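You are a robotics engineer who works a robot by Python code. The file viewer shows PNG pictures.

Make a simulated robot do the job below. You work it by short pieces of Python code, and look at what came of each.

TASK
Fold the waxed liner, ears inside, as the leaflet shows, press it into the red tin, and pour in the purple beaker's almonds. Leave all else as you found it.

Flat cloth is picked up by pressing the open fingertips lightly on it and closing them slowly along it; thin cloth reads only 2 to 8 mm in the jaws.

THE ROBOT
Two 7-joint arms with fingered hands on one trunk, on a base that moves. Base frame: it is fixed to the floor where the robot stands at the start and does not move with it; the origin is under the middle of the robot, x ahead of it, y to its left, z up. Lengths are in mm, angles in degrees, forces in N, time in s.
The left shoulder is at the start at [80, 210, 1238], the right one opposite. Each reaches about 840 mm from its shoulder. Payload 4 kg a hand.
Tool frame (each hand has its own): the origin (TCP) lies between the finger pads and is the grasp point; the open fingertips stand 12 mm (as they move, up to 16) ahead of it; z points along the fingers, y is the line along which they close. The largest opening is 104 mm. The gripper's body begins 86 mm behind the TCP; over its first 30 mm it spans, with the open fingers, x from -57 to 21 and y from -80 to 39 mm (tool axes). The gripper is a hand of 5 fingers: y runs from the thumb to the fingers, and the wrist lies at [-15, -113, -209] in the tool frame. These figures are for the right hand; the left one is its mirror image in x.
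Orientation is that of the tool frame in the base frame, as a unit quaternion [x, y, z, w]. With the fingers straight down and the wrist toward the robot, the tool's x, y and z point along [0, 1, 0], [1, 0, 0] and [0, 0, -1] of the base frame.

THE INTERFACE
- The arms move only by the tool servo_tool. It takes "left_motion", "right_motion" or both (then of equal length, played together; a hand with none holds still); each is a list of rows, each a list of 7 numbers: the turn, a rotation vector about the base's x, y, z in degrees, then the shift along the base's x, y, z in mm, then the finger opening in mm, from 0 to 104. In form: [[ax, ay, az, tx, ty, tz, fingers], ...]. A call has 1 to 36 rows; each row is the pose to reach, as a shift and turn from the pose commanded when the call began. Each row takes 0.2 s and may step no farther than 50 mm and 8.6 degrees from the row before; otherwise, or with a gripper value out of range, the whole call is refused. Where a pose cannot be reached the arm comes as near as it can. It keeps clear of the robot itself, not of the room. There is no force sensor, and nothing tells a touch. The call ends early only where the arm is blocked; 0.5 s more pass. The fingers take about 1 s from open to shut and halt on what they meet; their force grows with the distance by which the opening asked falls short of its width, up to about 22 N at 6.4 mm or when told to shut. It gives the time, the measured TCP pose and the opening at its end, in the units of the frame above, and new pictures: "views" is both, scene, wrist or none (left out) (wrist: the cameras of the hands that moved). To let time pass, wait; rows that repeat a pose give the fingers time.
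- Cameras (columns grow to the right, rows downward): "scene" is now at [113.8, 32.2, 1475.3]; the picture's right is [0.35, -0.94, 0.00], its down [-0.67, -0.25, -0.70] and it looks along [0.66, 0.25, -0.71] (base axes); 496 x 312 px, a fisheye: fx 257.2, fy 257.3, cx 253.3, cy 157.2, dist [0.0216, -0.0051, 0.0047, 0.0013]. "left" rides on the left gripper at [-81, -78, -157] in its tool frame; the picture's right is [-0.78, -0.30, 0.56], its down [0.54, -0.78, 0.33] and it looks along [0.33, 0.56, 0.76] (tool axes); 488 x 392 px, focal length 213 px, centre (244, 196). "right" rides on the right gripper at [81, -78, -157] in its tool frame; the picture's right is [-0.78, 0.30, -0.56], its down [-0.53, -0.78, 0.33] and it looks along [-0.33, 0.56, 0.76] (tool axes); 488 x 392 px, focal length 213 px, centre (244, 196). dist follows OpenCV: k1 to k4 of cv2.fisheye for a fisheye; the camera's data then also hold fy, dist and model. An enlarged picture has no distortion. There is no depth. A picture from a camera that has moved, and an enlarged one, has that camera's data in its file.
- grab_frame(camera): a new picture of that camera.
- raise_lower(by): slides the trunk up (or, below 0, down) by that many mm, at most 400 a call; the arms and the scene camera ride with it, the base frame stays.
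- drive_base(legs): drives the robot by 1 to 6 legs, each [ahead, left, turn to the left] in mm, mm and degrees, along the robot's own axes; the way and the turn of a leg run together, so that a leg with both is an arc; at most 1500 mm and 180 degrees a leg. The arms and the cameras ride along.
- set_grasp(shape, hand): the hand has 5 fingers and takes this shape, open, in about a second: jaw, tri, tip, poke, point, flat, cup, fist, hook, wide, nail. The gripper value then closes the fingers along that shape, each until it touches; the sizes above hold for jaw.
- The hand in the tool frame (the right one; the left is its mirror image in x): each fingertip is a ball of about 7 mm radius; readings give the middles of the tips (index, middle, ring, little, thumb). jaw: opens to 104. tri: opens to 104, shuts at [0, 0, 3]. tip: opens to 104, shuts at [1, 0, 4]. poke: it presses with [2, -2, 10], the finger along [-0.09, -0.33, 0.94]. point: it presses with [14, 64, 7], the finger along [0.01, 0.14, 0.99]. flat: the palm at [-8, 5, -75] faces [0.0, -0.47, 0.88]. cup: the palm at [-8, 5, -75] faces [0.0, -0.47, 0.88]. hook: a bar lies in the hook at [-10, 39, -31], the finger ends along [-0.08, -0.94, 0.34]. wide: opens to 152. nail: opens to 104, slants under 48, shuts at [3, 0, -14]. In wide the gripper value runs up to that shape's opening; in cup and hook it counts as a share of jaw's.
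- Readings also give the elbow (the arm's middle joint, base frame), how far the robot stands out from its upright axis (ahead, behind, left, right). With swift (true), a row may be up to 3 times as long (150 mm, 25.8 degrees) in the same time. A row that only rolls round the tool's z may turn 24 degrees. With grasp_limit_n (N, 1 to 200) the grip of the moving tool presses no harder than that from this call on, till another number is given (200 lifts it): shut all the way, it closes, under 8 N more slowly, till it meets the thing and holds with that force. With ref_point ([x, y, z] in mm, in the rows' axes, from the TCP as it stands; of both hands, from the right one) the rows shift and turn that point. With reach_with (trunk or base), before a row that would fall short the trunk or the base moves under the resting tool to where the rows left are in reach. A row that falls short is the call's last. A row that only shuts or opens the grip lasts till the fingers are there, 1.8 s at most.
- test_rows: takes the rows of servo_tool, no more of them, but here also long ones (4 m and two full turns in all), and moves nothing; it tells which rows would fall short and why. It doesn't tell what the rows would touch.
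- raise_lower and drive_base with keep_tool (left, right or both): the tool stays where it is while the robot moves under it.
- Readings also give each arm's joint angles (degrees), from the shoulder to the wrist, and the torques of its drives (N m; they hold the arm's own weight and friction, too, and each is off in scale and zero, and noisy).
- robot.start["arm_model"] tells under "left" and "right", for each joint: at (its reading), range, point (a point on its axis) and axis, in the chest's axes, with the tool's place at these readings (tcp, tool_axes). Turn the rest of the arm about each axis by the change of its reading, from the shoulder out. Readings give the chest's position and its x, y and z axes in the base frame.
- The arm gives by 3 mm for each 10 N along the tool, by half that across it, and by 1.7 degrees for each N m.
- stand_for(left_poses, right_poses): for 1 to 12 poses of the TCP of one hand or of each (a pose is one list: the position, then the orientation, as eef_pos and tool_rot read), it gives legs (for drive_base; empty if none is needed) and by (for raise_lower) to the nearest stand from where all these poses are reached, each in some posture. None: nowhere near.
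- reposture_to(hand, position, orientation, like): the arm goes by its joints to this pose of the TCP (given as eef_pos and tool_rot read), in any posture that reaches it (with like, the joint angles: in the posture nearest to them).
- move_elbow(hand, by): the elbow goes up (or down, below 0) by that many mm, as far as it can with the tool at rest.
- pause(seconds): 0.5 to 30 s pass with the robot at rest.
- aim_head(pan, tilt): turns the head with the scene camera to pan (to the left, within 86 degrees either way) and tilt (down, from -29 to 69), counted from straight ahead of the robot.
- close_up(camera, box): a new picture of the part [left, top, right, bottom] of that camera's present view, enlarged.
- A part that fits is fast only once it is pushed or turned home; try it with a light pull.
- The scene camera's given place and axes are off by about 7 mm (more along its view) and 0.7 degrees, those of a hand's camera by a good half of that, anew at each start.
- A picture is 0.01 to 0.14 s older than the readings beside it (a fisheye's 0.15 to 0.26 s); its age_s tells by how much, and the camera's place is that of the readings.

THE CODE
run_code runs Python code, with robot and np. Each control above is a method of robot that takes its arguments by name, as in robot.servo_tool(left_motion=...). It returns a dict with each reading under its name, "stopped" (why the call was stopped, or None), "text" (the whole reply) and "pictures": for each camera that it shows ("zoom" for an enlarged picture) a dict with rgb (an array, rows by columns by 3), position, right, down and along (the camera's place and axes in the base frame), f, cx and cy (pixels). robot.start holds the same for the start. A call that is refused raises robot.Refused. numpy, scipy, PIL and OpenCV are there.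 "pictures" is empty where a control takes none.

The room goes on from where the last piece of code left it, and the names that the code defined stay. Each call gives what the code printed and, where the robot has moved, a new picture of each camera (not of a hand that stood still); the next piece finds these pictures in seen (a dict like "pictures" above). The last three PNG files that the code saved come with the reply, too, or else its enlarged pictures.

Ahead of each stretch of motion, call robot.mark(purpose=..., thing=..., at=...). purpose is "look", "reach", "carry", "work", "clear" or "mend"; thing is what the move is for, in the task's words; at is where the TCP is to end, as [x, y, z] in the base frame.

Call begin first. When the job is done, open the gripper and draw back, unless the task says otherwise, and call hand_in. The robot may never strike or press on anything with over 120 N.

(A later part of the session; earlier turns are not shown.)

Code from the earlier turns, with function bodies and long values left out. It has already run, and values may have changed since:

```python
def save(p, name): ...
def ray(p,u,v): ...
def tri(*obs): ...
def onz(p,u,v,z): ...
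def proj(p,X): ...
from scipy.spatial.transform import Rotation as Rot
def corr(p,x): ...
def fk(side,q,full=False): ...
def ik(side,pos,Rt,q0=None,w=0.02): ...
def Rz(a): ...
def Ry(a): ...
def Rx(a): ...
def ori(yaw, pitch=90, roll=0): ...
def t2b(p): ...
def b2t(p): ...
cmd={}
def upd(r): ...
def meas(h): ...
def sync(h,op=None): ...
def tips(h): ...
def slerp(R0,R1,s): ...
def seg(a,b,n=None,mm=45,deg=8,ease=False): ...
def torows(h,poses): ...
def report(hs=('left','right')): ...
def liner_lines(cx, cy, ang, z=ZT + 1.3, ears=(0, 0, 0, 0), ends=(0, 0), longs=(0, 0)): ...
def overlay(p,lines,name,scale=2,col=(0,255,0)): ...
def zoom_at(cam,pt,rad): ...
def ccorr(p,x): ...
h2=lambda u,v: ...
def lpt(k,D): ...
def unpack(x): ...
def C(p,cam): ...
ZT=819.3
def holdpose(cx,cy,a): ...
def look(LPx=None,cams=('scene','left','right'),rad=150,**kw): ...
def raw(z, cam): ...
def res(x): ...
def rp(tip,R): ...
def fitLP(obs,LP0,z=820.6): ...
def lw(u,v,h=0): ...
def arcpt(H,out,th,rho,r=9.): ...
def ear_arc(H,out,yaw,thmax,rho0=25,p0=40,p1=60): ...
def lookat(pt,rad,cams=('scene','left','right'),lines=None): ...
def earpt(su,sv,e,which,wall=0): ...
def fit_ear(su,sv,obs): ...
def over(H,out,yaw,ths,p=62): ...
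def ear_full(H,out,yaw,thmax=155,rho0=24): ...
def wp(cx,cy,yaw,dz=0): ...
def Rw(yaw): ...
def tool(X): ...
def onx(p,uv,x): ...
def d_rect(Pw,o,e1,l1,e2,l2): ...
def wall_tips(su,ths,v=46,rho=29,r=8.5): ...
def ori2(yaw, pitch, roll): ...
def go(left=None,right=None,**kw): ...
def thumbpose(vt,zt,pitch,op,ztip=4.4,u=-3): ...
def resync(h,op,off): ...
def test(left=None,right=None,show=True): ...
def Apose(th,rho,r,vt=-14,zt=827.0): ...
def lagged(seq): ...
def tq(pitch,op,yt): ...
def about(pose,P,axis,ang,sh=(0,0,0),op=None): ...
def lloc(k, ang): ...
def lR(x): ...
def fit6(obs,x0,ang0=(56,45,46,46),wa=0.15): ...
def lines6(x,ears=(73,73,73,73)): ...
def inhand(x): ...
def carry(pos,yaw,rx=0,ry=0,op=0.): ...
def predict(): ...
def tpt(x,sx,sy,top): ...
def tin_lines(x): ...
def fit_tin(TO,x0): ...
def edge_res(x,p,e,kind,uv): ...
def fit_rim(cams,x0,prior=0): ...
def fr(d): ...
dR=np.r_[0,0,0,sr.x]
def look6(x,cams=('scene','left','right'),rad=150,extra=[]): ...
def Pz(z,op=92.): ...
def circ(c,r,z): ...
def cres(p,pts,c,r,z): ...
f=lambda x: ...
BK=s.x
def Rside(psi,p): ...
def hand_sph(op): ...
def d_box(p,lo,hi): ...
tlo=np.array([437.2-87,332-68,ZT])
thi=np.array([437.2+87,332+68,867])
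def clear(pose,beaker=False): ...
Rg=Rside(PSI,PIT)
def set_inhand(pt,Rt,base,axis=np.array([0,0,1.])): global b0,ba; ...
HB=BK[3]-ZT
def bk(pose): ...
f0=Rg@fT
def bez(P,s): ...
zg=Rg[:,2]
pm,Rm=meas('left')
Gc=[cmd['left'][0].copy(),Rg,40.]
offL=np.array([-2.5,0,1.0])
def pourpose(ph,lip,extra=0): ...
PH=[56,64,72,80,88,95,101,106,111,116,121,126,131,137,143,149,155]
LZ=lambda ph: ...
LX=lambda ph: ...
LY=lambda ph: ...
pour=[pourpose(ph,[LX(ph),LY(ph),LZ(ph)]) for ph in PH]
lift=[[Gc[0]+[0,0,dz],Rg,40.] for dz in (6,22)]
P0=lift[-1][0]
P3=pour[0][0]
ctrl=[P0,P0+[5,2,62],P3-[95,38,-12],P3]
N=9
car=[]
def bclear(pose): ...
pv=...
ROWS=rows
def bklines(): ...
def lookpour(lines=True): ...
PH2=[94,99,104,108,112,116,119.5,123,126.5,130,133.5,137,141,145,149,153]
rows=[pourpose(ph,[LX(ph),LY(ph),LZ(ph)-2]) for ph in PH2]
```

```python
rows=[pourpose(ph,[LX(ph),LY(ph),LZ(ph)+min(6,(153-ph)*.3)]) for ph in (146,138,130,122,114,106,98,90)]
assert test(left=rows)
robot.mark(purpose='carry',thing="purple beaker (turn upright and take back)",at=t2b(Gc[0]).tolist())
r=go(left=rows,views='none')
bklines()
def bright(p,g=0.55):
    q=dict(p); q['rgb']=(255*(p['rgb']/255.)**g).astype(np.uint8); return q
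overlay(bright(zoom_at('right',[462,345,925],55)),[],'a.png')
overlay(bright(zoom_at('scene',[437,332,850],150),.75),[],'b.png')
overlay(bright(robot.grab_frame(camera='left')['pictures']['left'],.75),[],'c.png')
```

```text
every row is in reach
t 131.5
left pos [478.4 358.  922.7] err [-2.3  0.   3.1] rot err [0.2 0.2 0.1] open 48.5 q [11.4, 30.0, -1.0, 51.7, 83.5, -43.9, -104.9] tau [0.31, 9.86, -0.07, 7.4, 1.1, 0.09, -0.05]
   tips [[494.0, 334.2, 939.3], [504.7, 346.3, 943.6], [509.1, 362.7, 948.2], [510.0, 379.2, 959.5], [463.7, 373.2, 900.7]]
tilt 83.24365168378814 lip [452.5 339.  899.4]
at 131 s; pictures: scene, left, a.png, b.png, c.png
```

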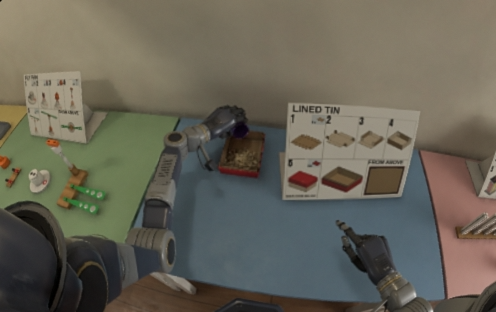

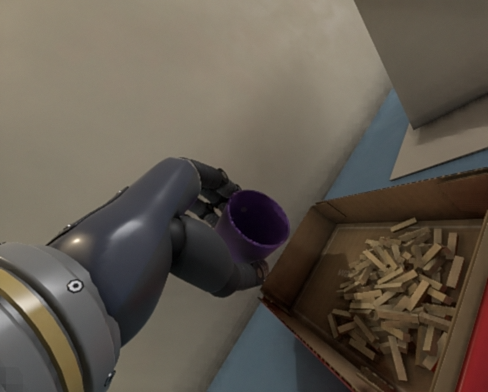

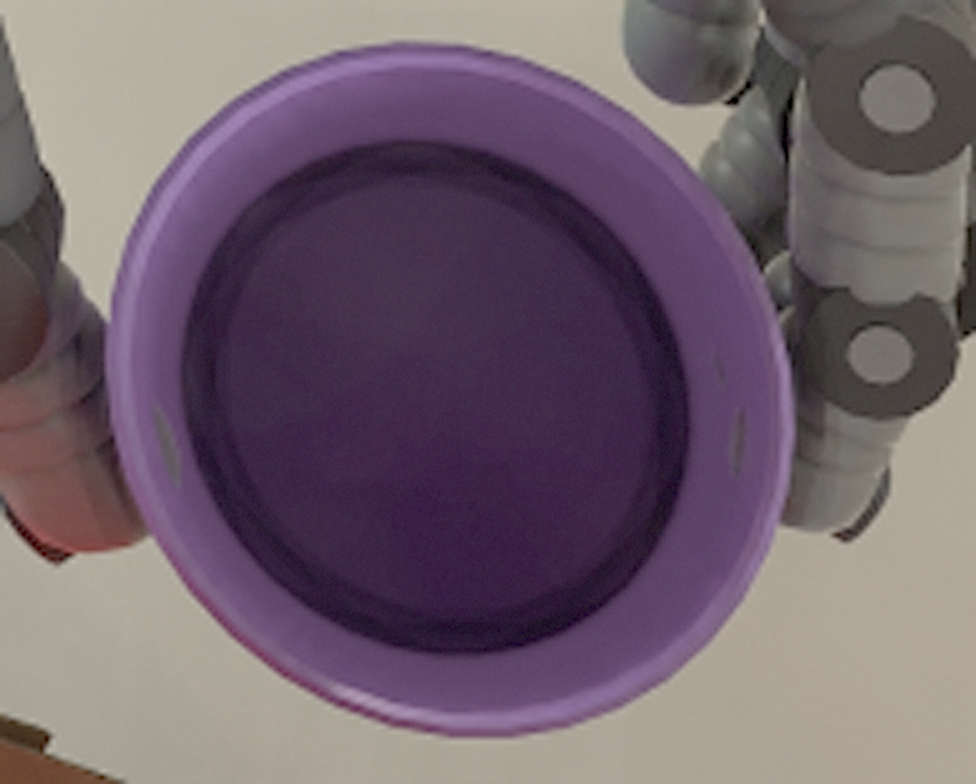

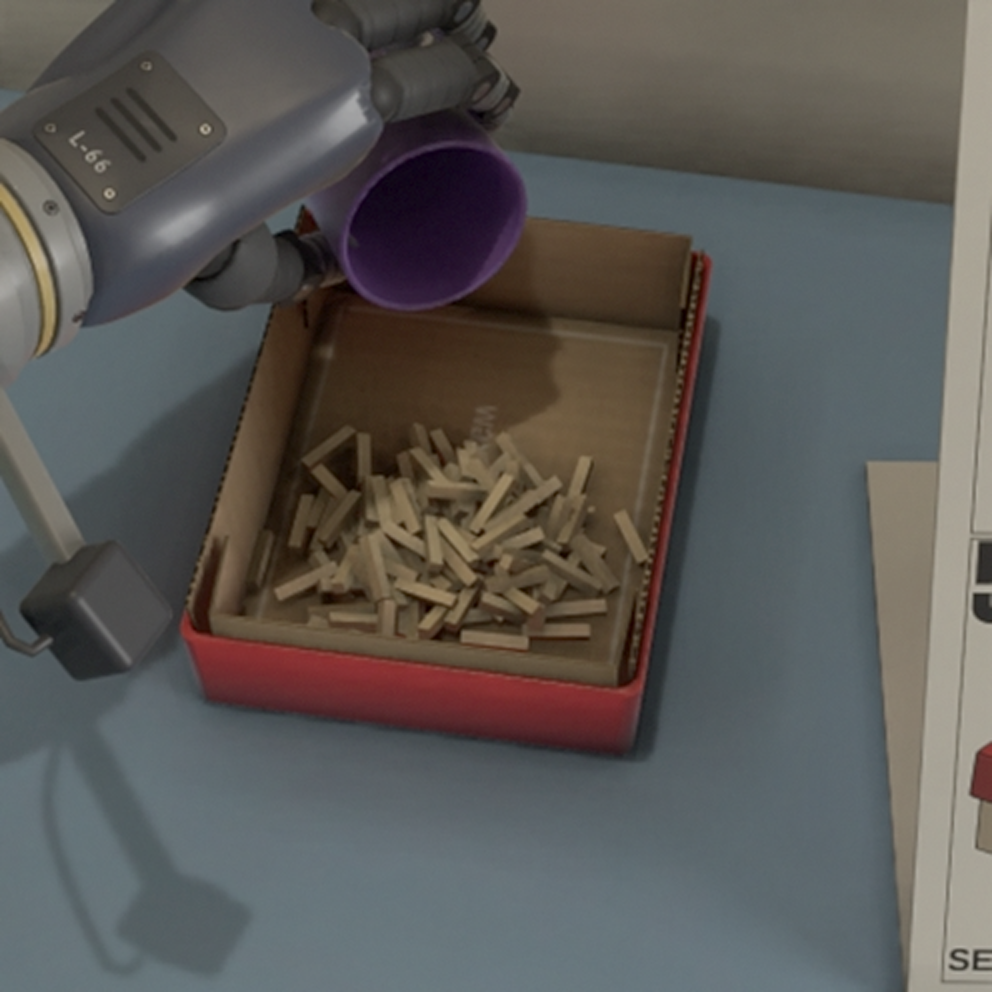

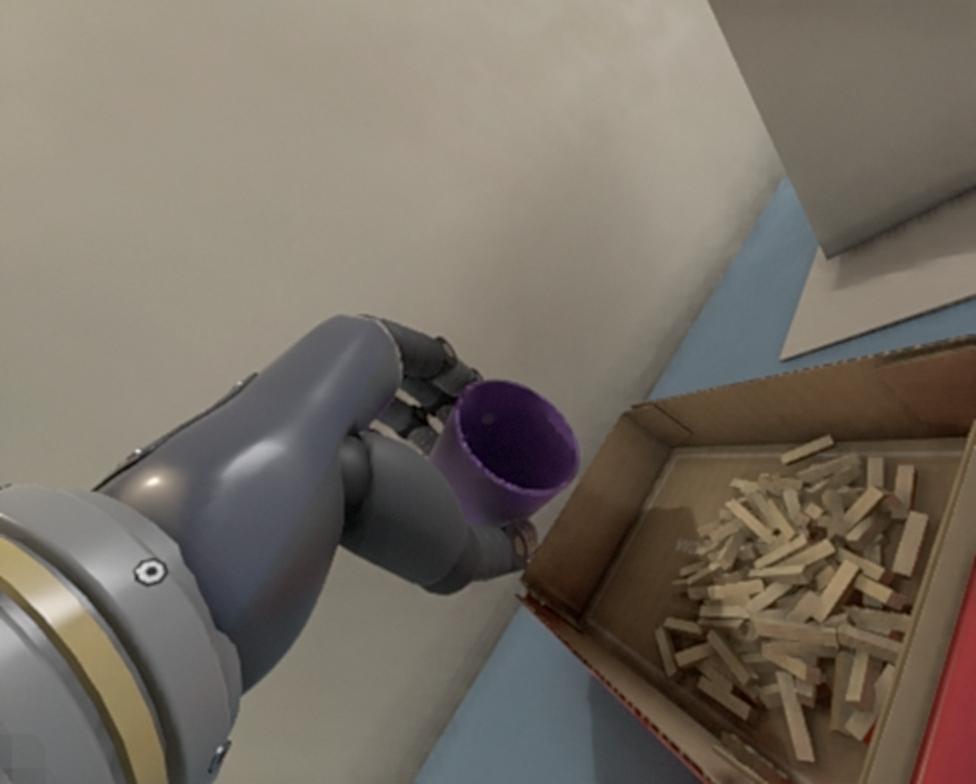

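```python
rows=[]
for j,ph in zip((13,12,11,10),(82,73.5,65,56.5)):
    rows.append([ROWS[j][0]+[0,0,5],Rot.from_rotvec(f0*np.radians(ph)).as_matrix()@Rg,40.])
rows+=[[q[0]+[0,0,3],q[1],40.] for q in ROWS[9:1:-1]]
D=Gc[0]+[-1.8,-1.8,0]
rows+=[[D+[0,0,dz],Rg,40.] for dz in (22,9,3,-0.5)]
assert test(left=rows)
robot.mark(purpose='carry',thing="purple beaker (back to its place)",at=t2b(D).tolist())
r=go(left=rows,views='none')
L=[circ(BK,BK[2],BK[3]),circ(BK,BK[4],ZT)]
zs=C(zoom_at('scene',[224,266,865],80),'scene'); overlay(zs,L,'a.png')
zr=ccorr(C(zoom_at('right',[224,266,865],85),'right'),dR); overlay(zr,L,'c.png')
```

```text
every row is in reach
t 135.0
left pos [222.8 261.  869.4] err [-3.6 -1.2  1.5] rot err [ 0.1 -0.1 -0.2] open 48.0 q [6.2, -20.0, -6.8, 92.2, 75.4, -23.6, -13.4] tau [0.19, 0.58, -0.75, 7.44, 0.51, 0.23, -0.04]
   tips [[254.7, 268.5, 872.6], [251.4, 275.0, 858.7], [244.5, 284.4, 844.9], [235.7, 300.1, 836.1], [196.4, 245.8, 869.8]]
at 135 s; pictures: scene, left, a.png, c.png
```

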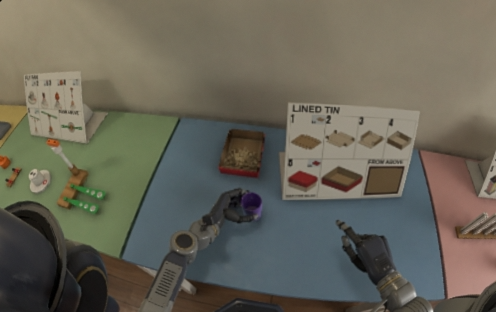

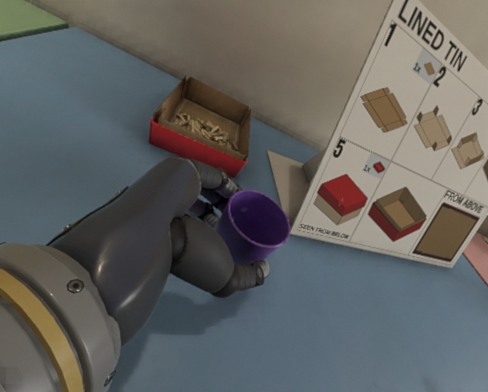

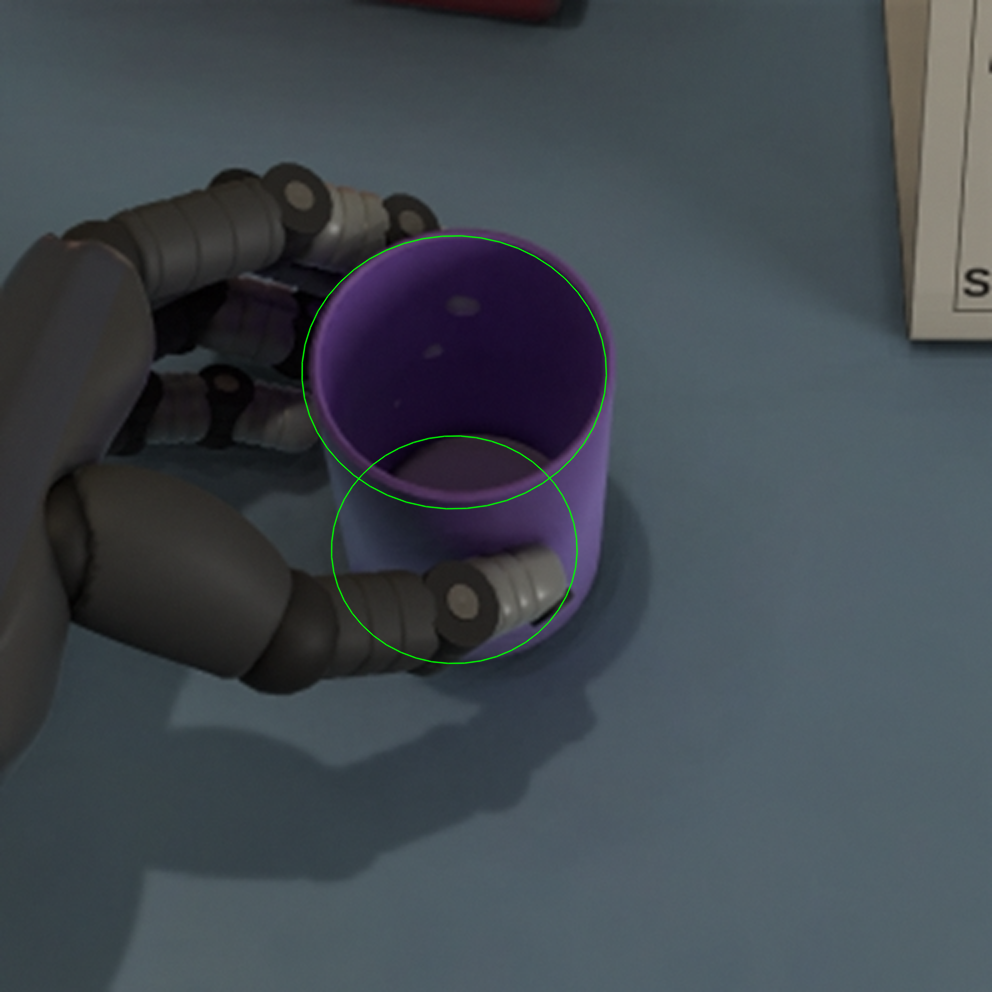

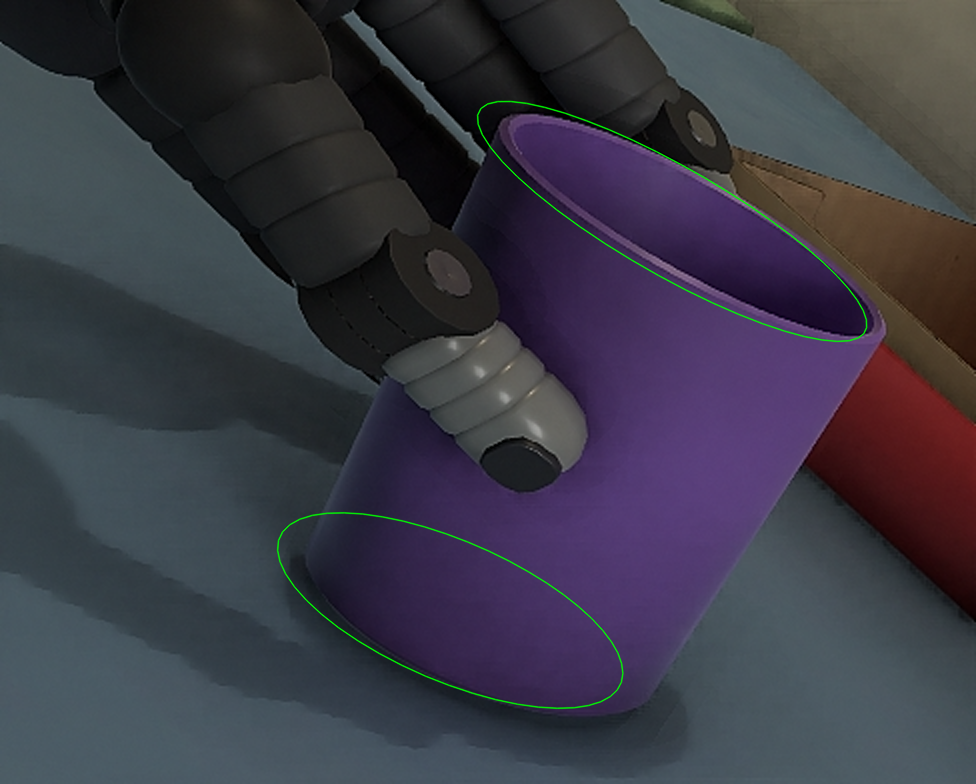

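```python
c=cmd['left']; B=c[0]+[0,0,-1.5]
rows=[[B,Rg,40.],[B,Rg,62.],[B,Rg,86.]]
rows+=[[B-zg*d+np.array(o),Rg,92.] for d,o in ((20,(0,0,0)),(55,(0,0,0)),(90,(-6,0,10)),(115,(-22,0,32)),(130,(-42,0,55)))]
for r_ in rows: print(clear(r_,True))
assert test(left=rows)
robot.mark(purpose='clear',thing="purple beaker",at=t2b(rows[-1][0]).tolist())
r=go(left=rows,views='none')
overlay(bright(zoom_at('scene',[437,332,845],125),.8),[],'a.png')
overlay(bright(zoom_at('scene',[330,300,830],300),.8),[],'b.png')
overlay(bright(zoom_at('left',[380,320,840],220),.8),[],'c.png')
```

```text
{'table': 10, 'tin': 91, 'leaf': 63, 'wall': 349, 'beaker': -9}
{'table': 10, 'tin': 81, 'leaf': 63, 'wall': 340, 'beaker': 0}
{'table': 10, 'tin': 70, 'leaf': 65, 'wall': 329, 'beaker': 12}
{'table': 19, 'tin': 76, 'leaf': 83, 'wall': 333, 'beaker': 16}
{'table': 34, 'tin': 91, 'leaf': 114, 'wall': 346, 'beaker': 29}
{'table': 60, 'tin': 116, 'leaf': 146, 'wall': 365, 'beaker': 55}
{'table': 94, 'tin': 150, 'leaf': 174, 'wall': 390, 'beaker': 88}
{'table': 124, 'tin': 186, 'leaf': 196, 'wall': 415, 'beaker': 118}
every row is in reach
t 138.3
left pos [134.9 366.6 982.5] err [-2.4 -1.4  2.1] rot err [ 0.1 -0.2 -0.1] open 91.6 q [10.4, -36.3, 18.9, 120.5, 77.7, -53.4, -6.4] tau [-0.09, -1.88, 0.12, 6.75, 1.11, 0.26, -0.07]
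   tips [[185.9, 382.6, 985.5], [183.4, 389.8, 971.1], [178.1, 400.0, 958.4], [168.6, 418.6, 951.8], [86.8, 341.9, 980.9]]
at 138 s; pictures: scene, left, a.png, b.png, c.png
```

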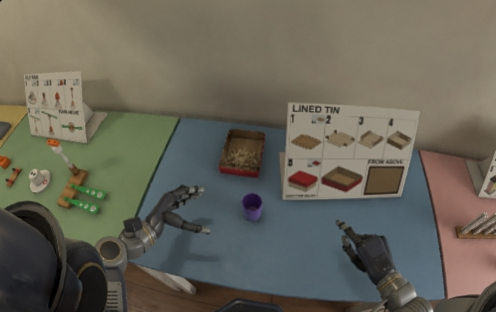

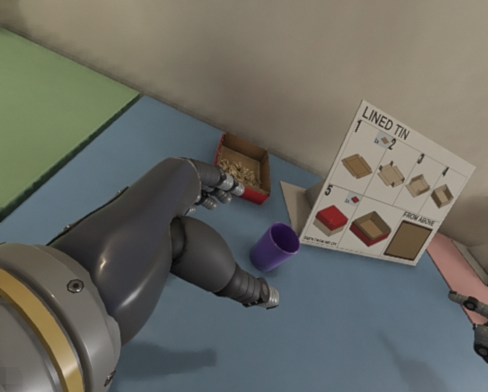

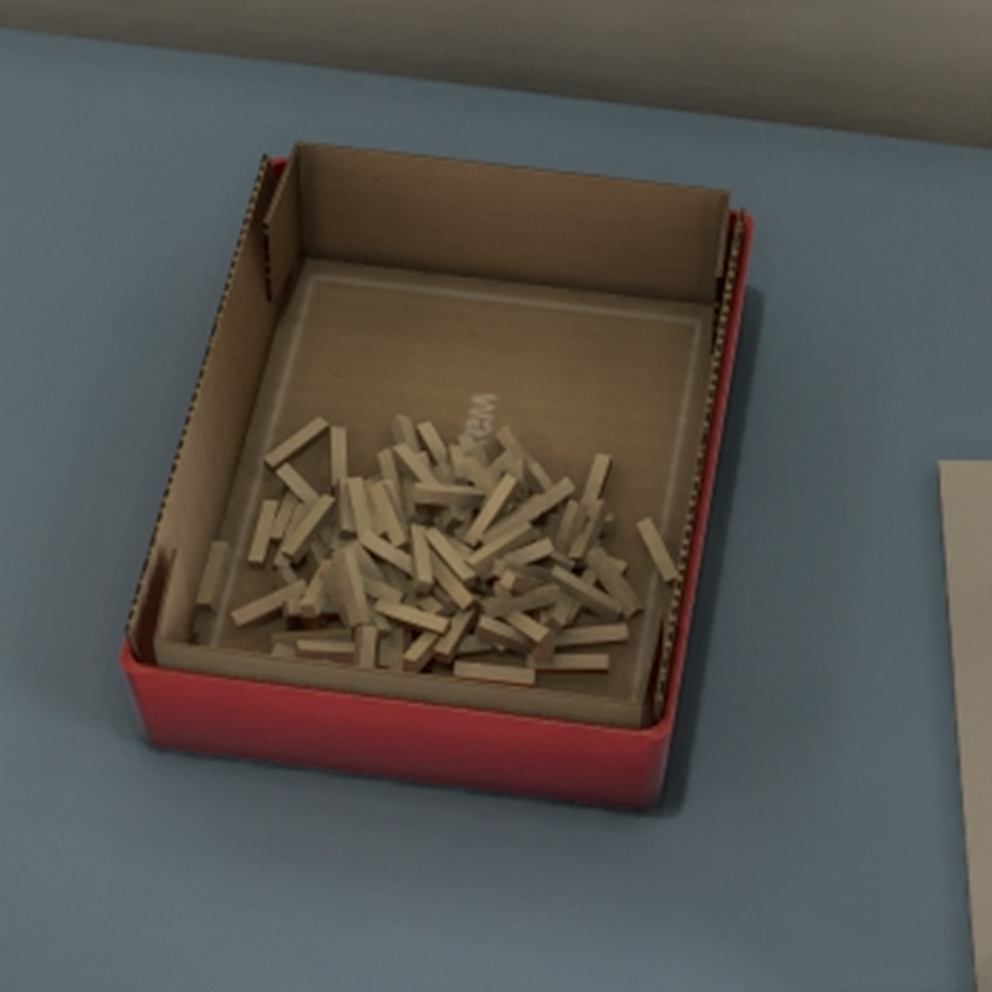

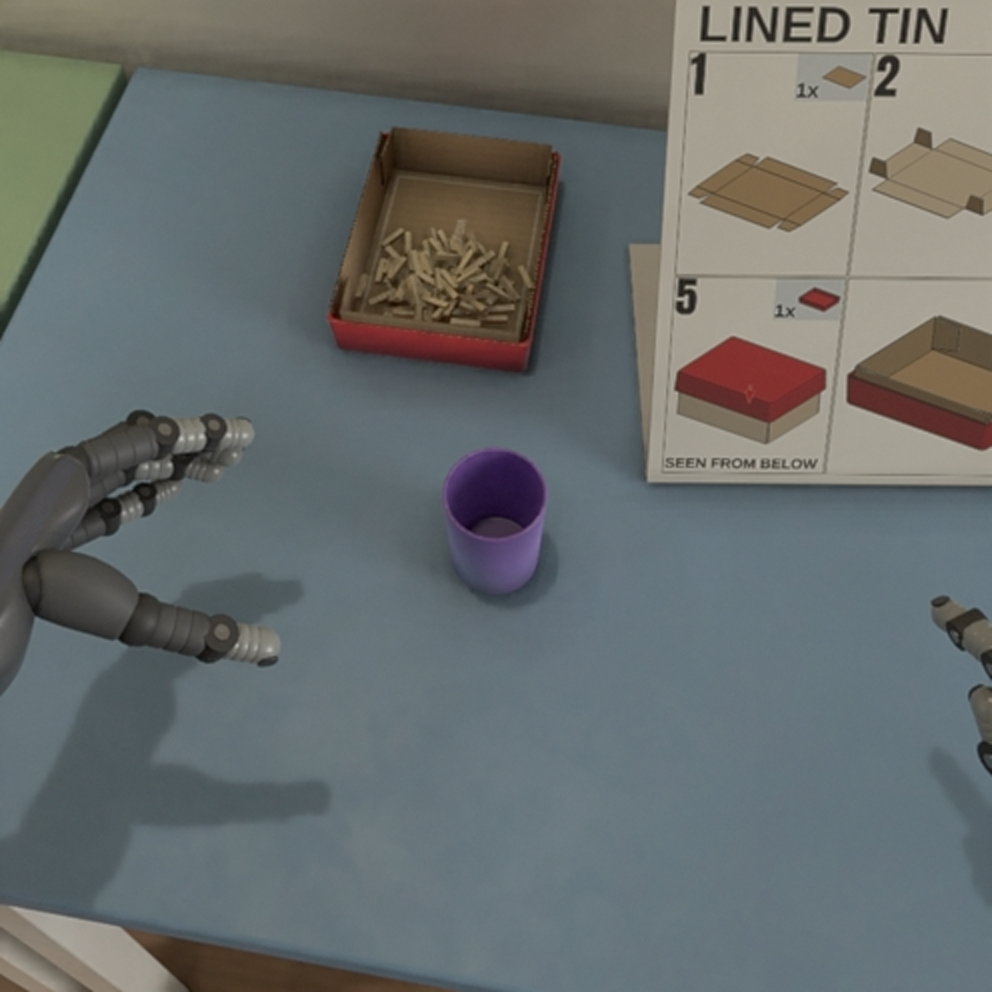

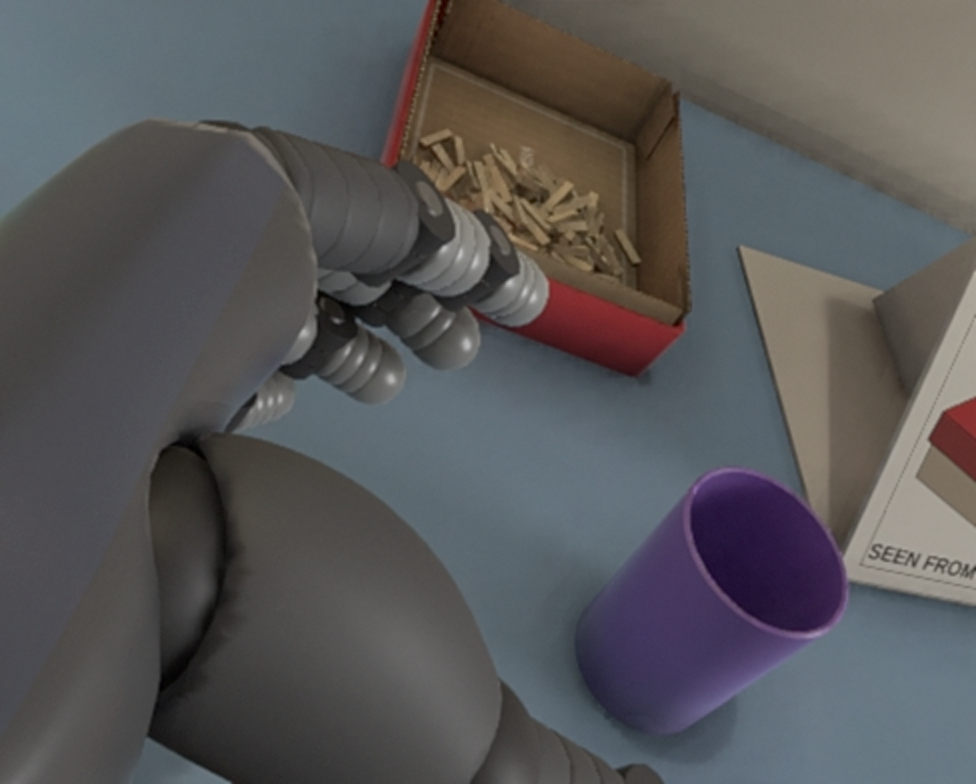

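Request:
hand_in()

```text
Handed in.
```

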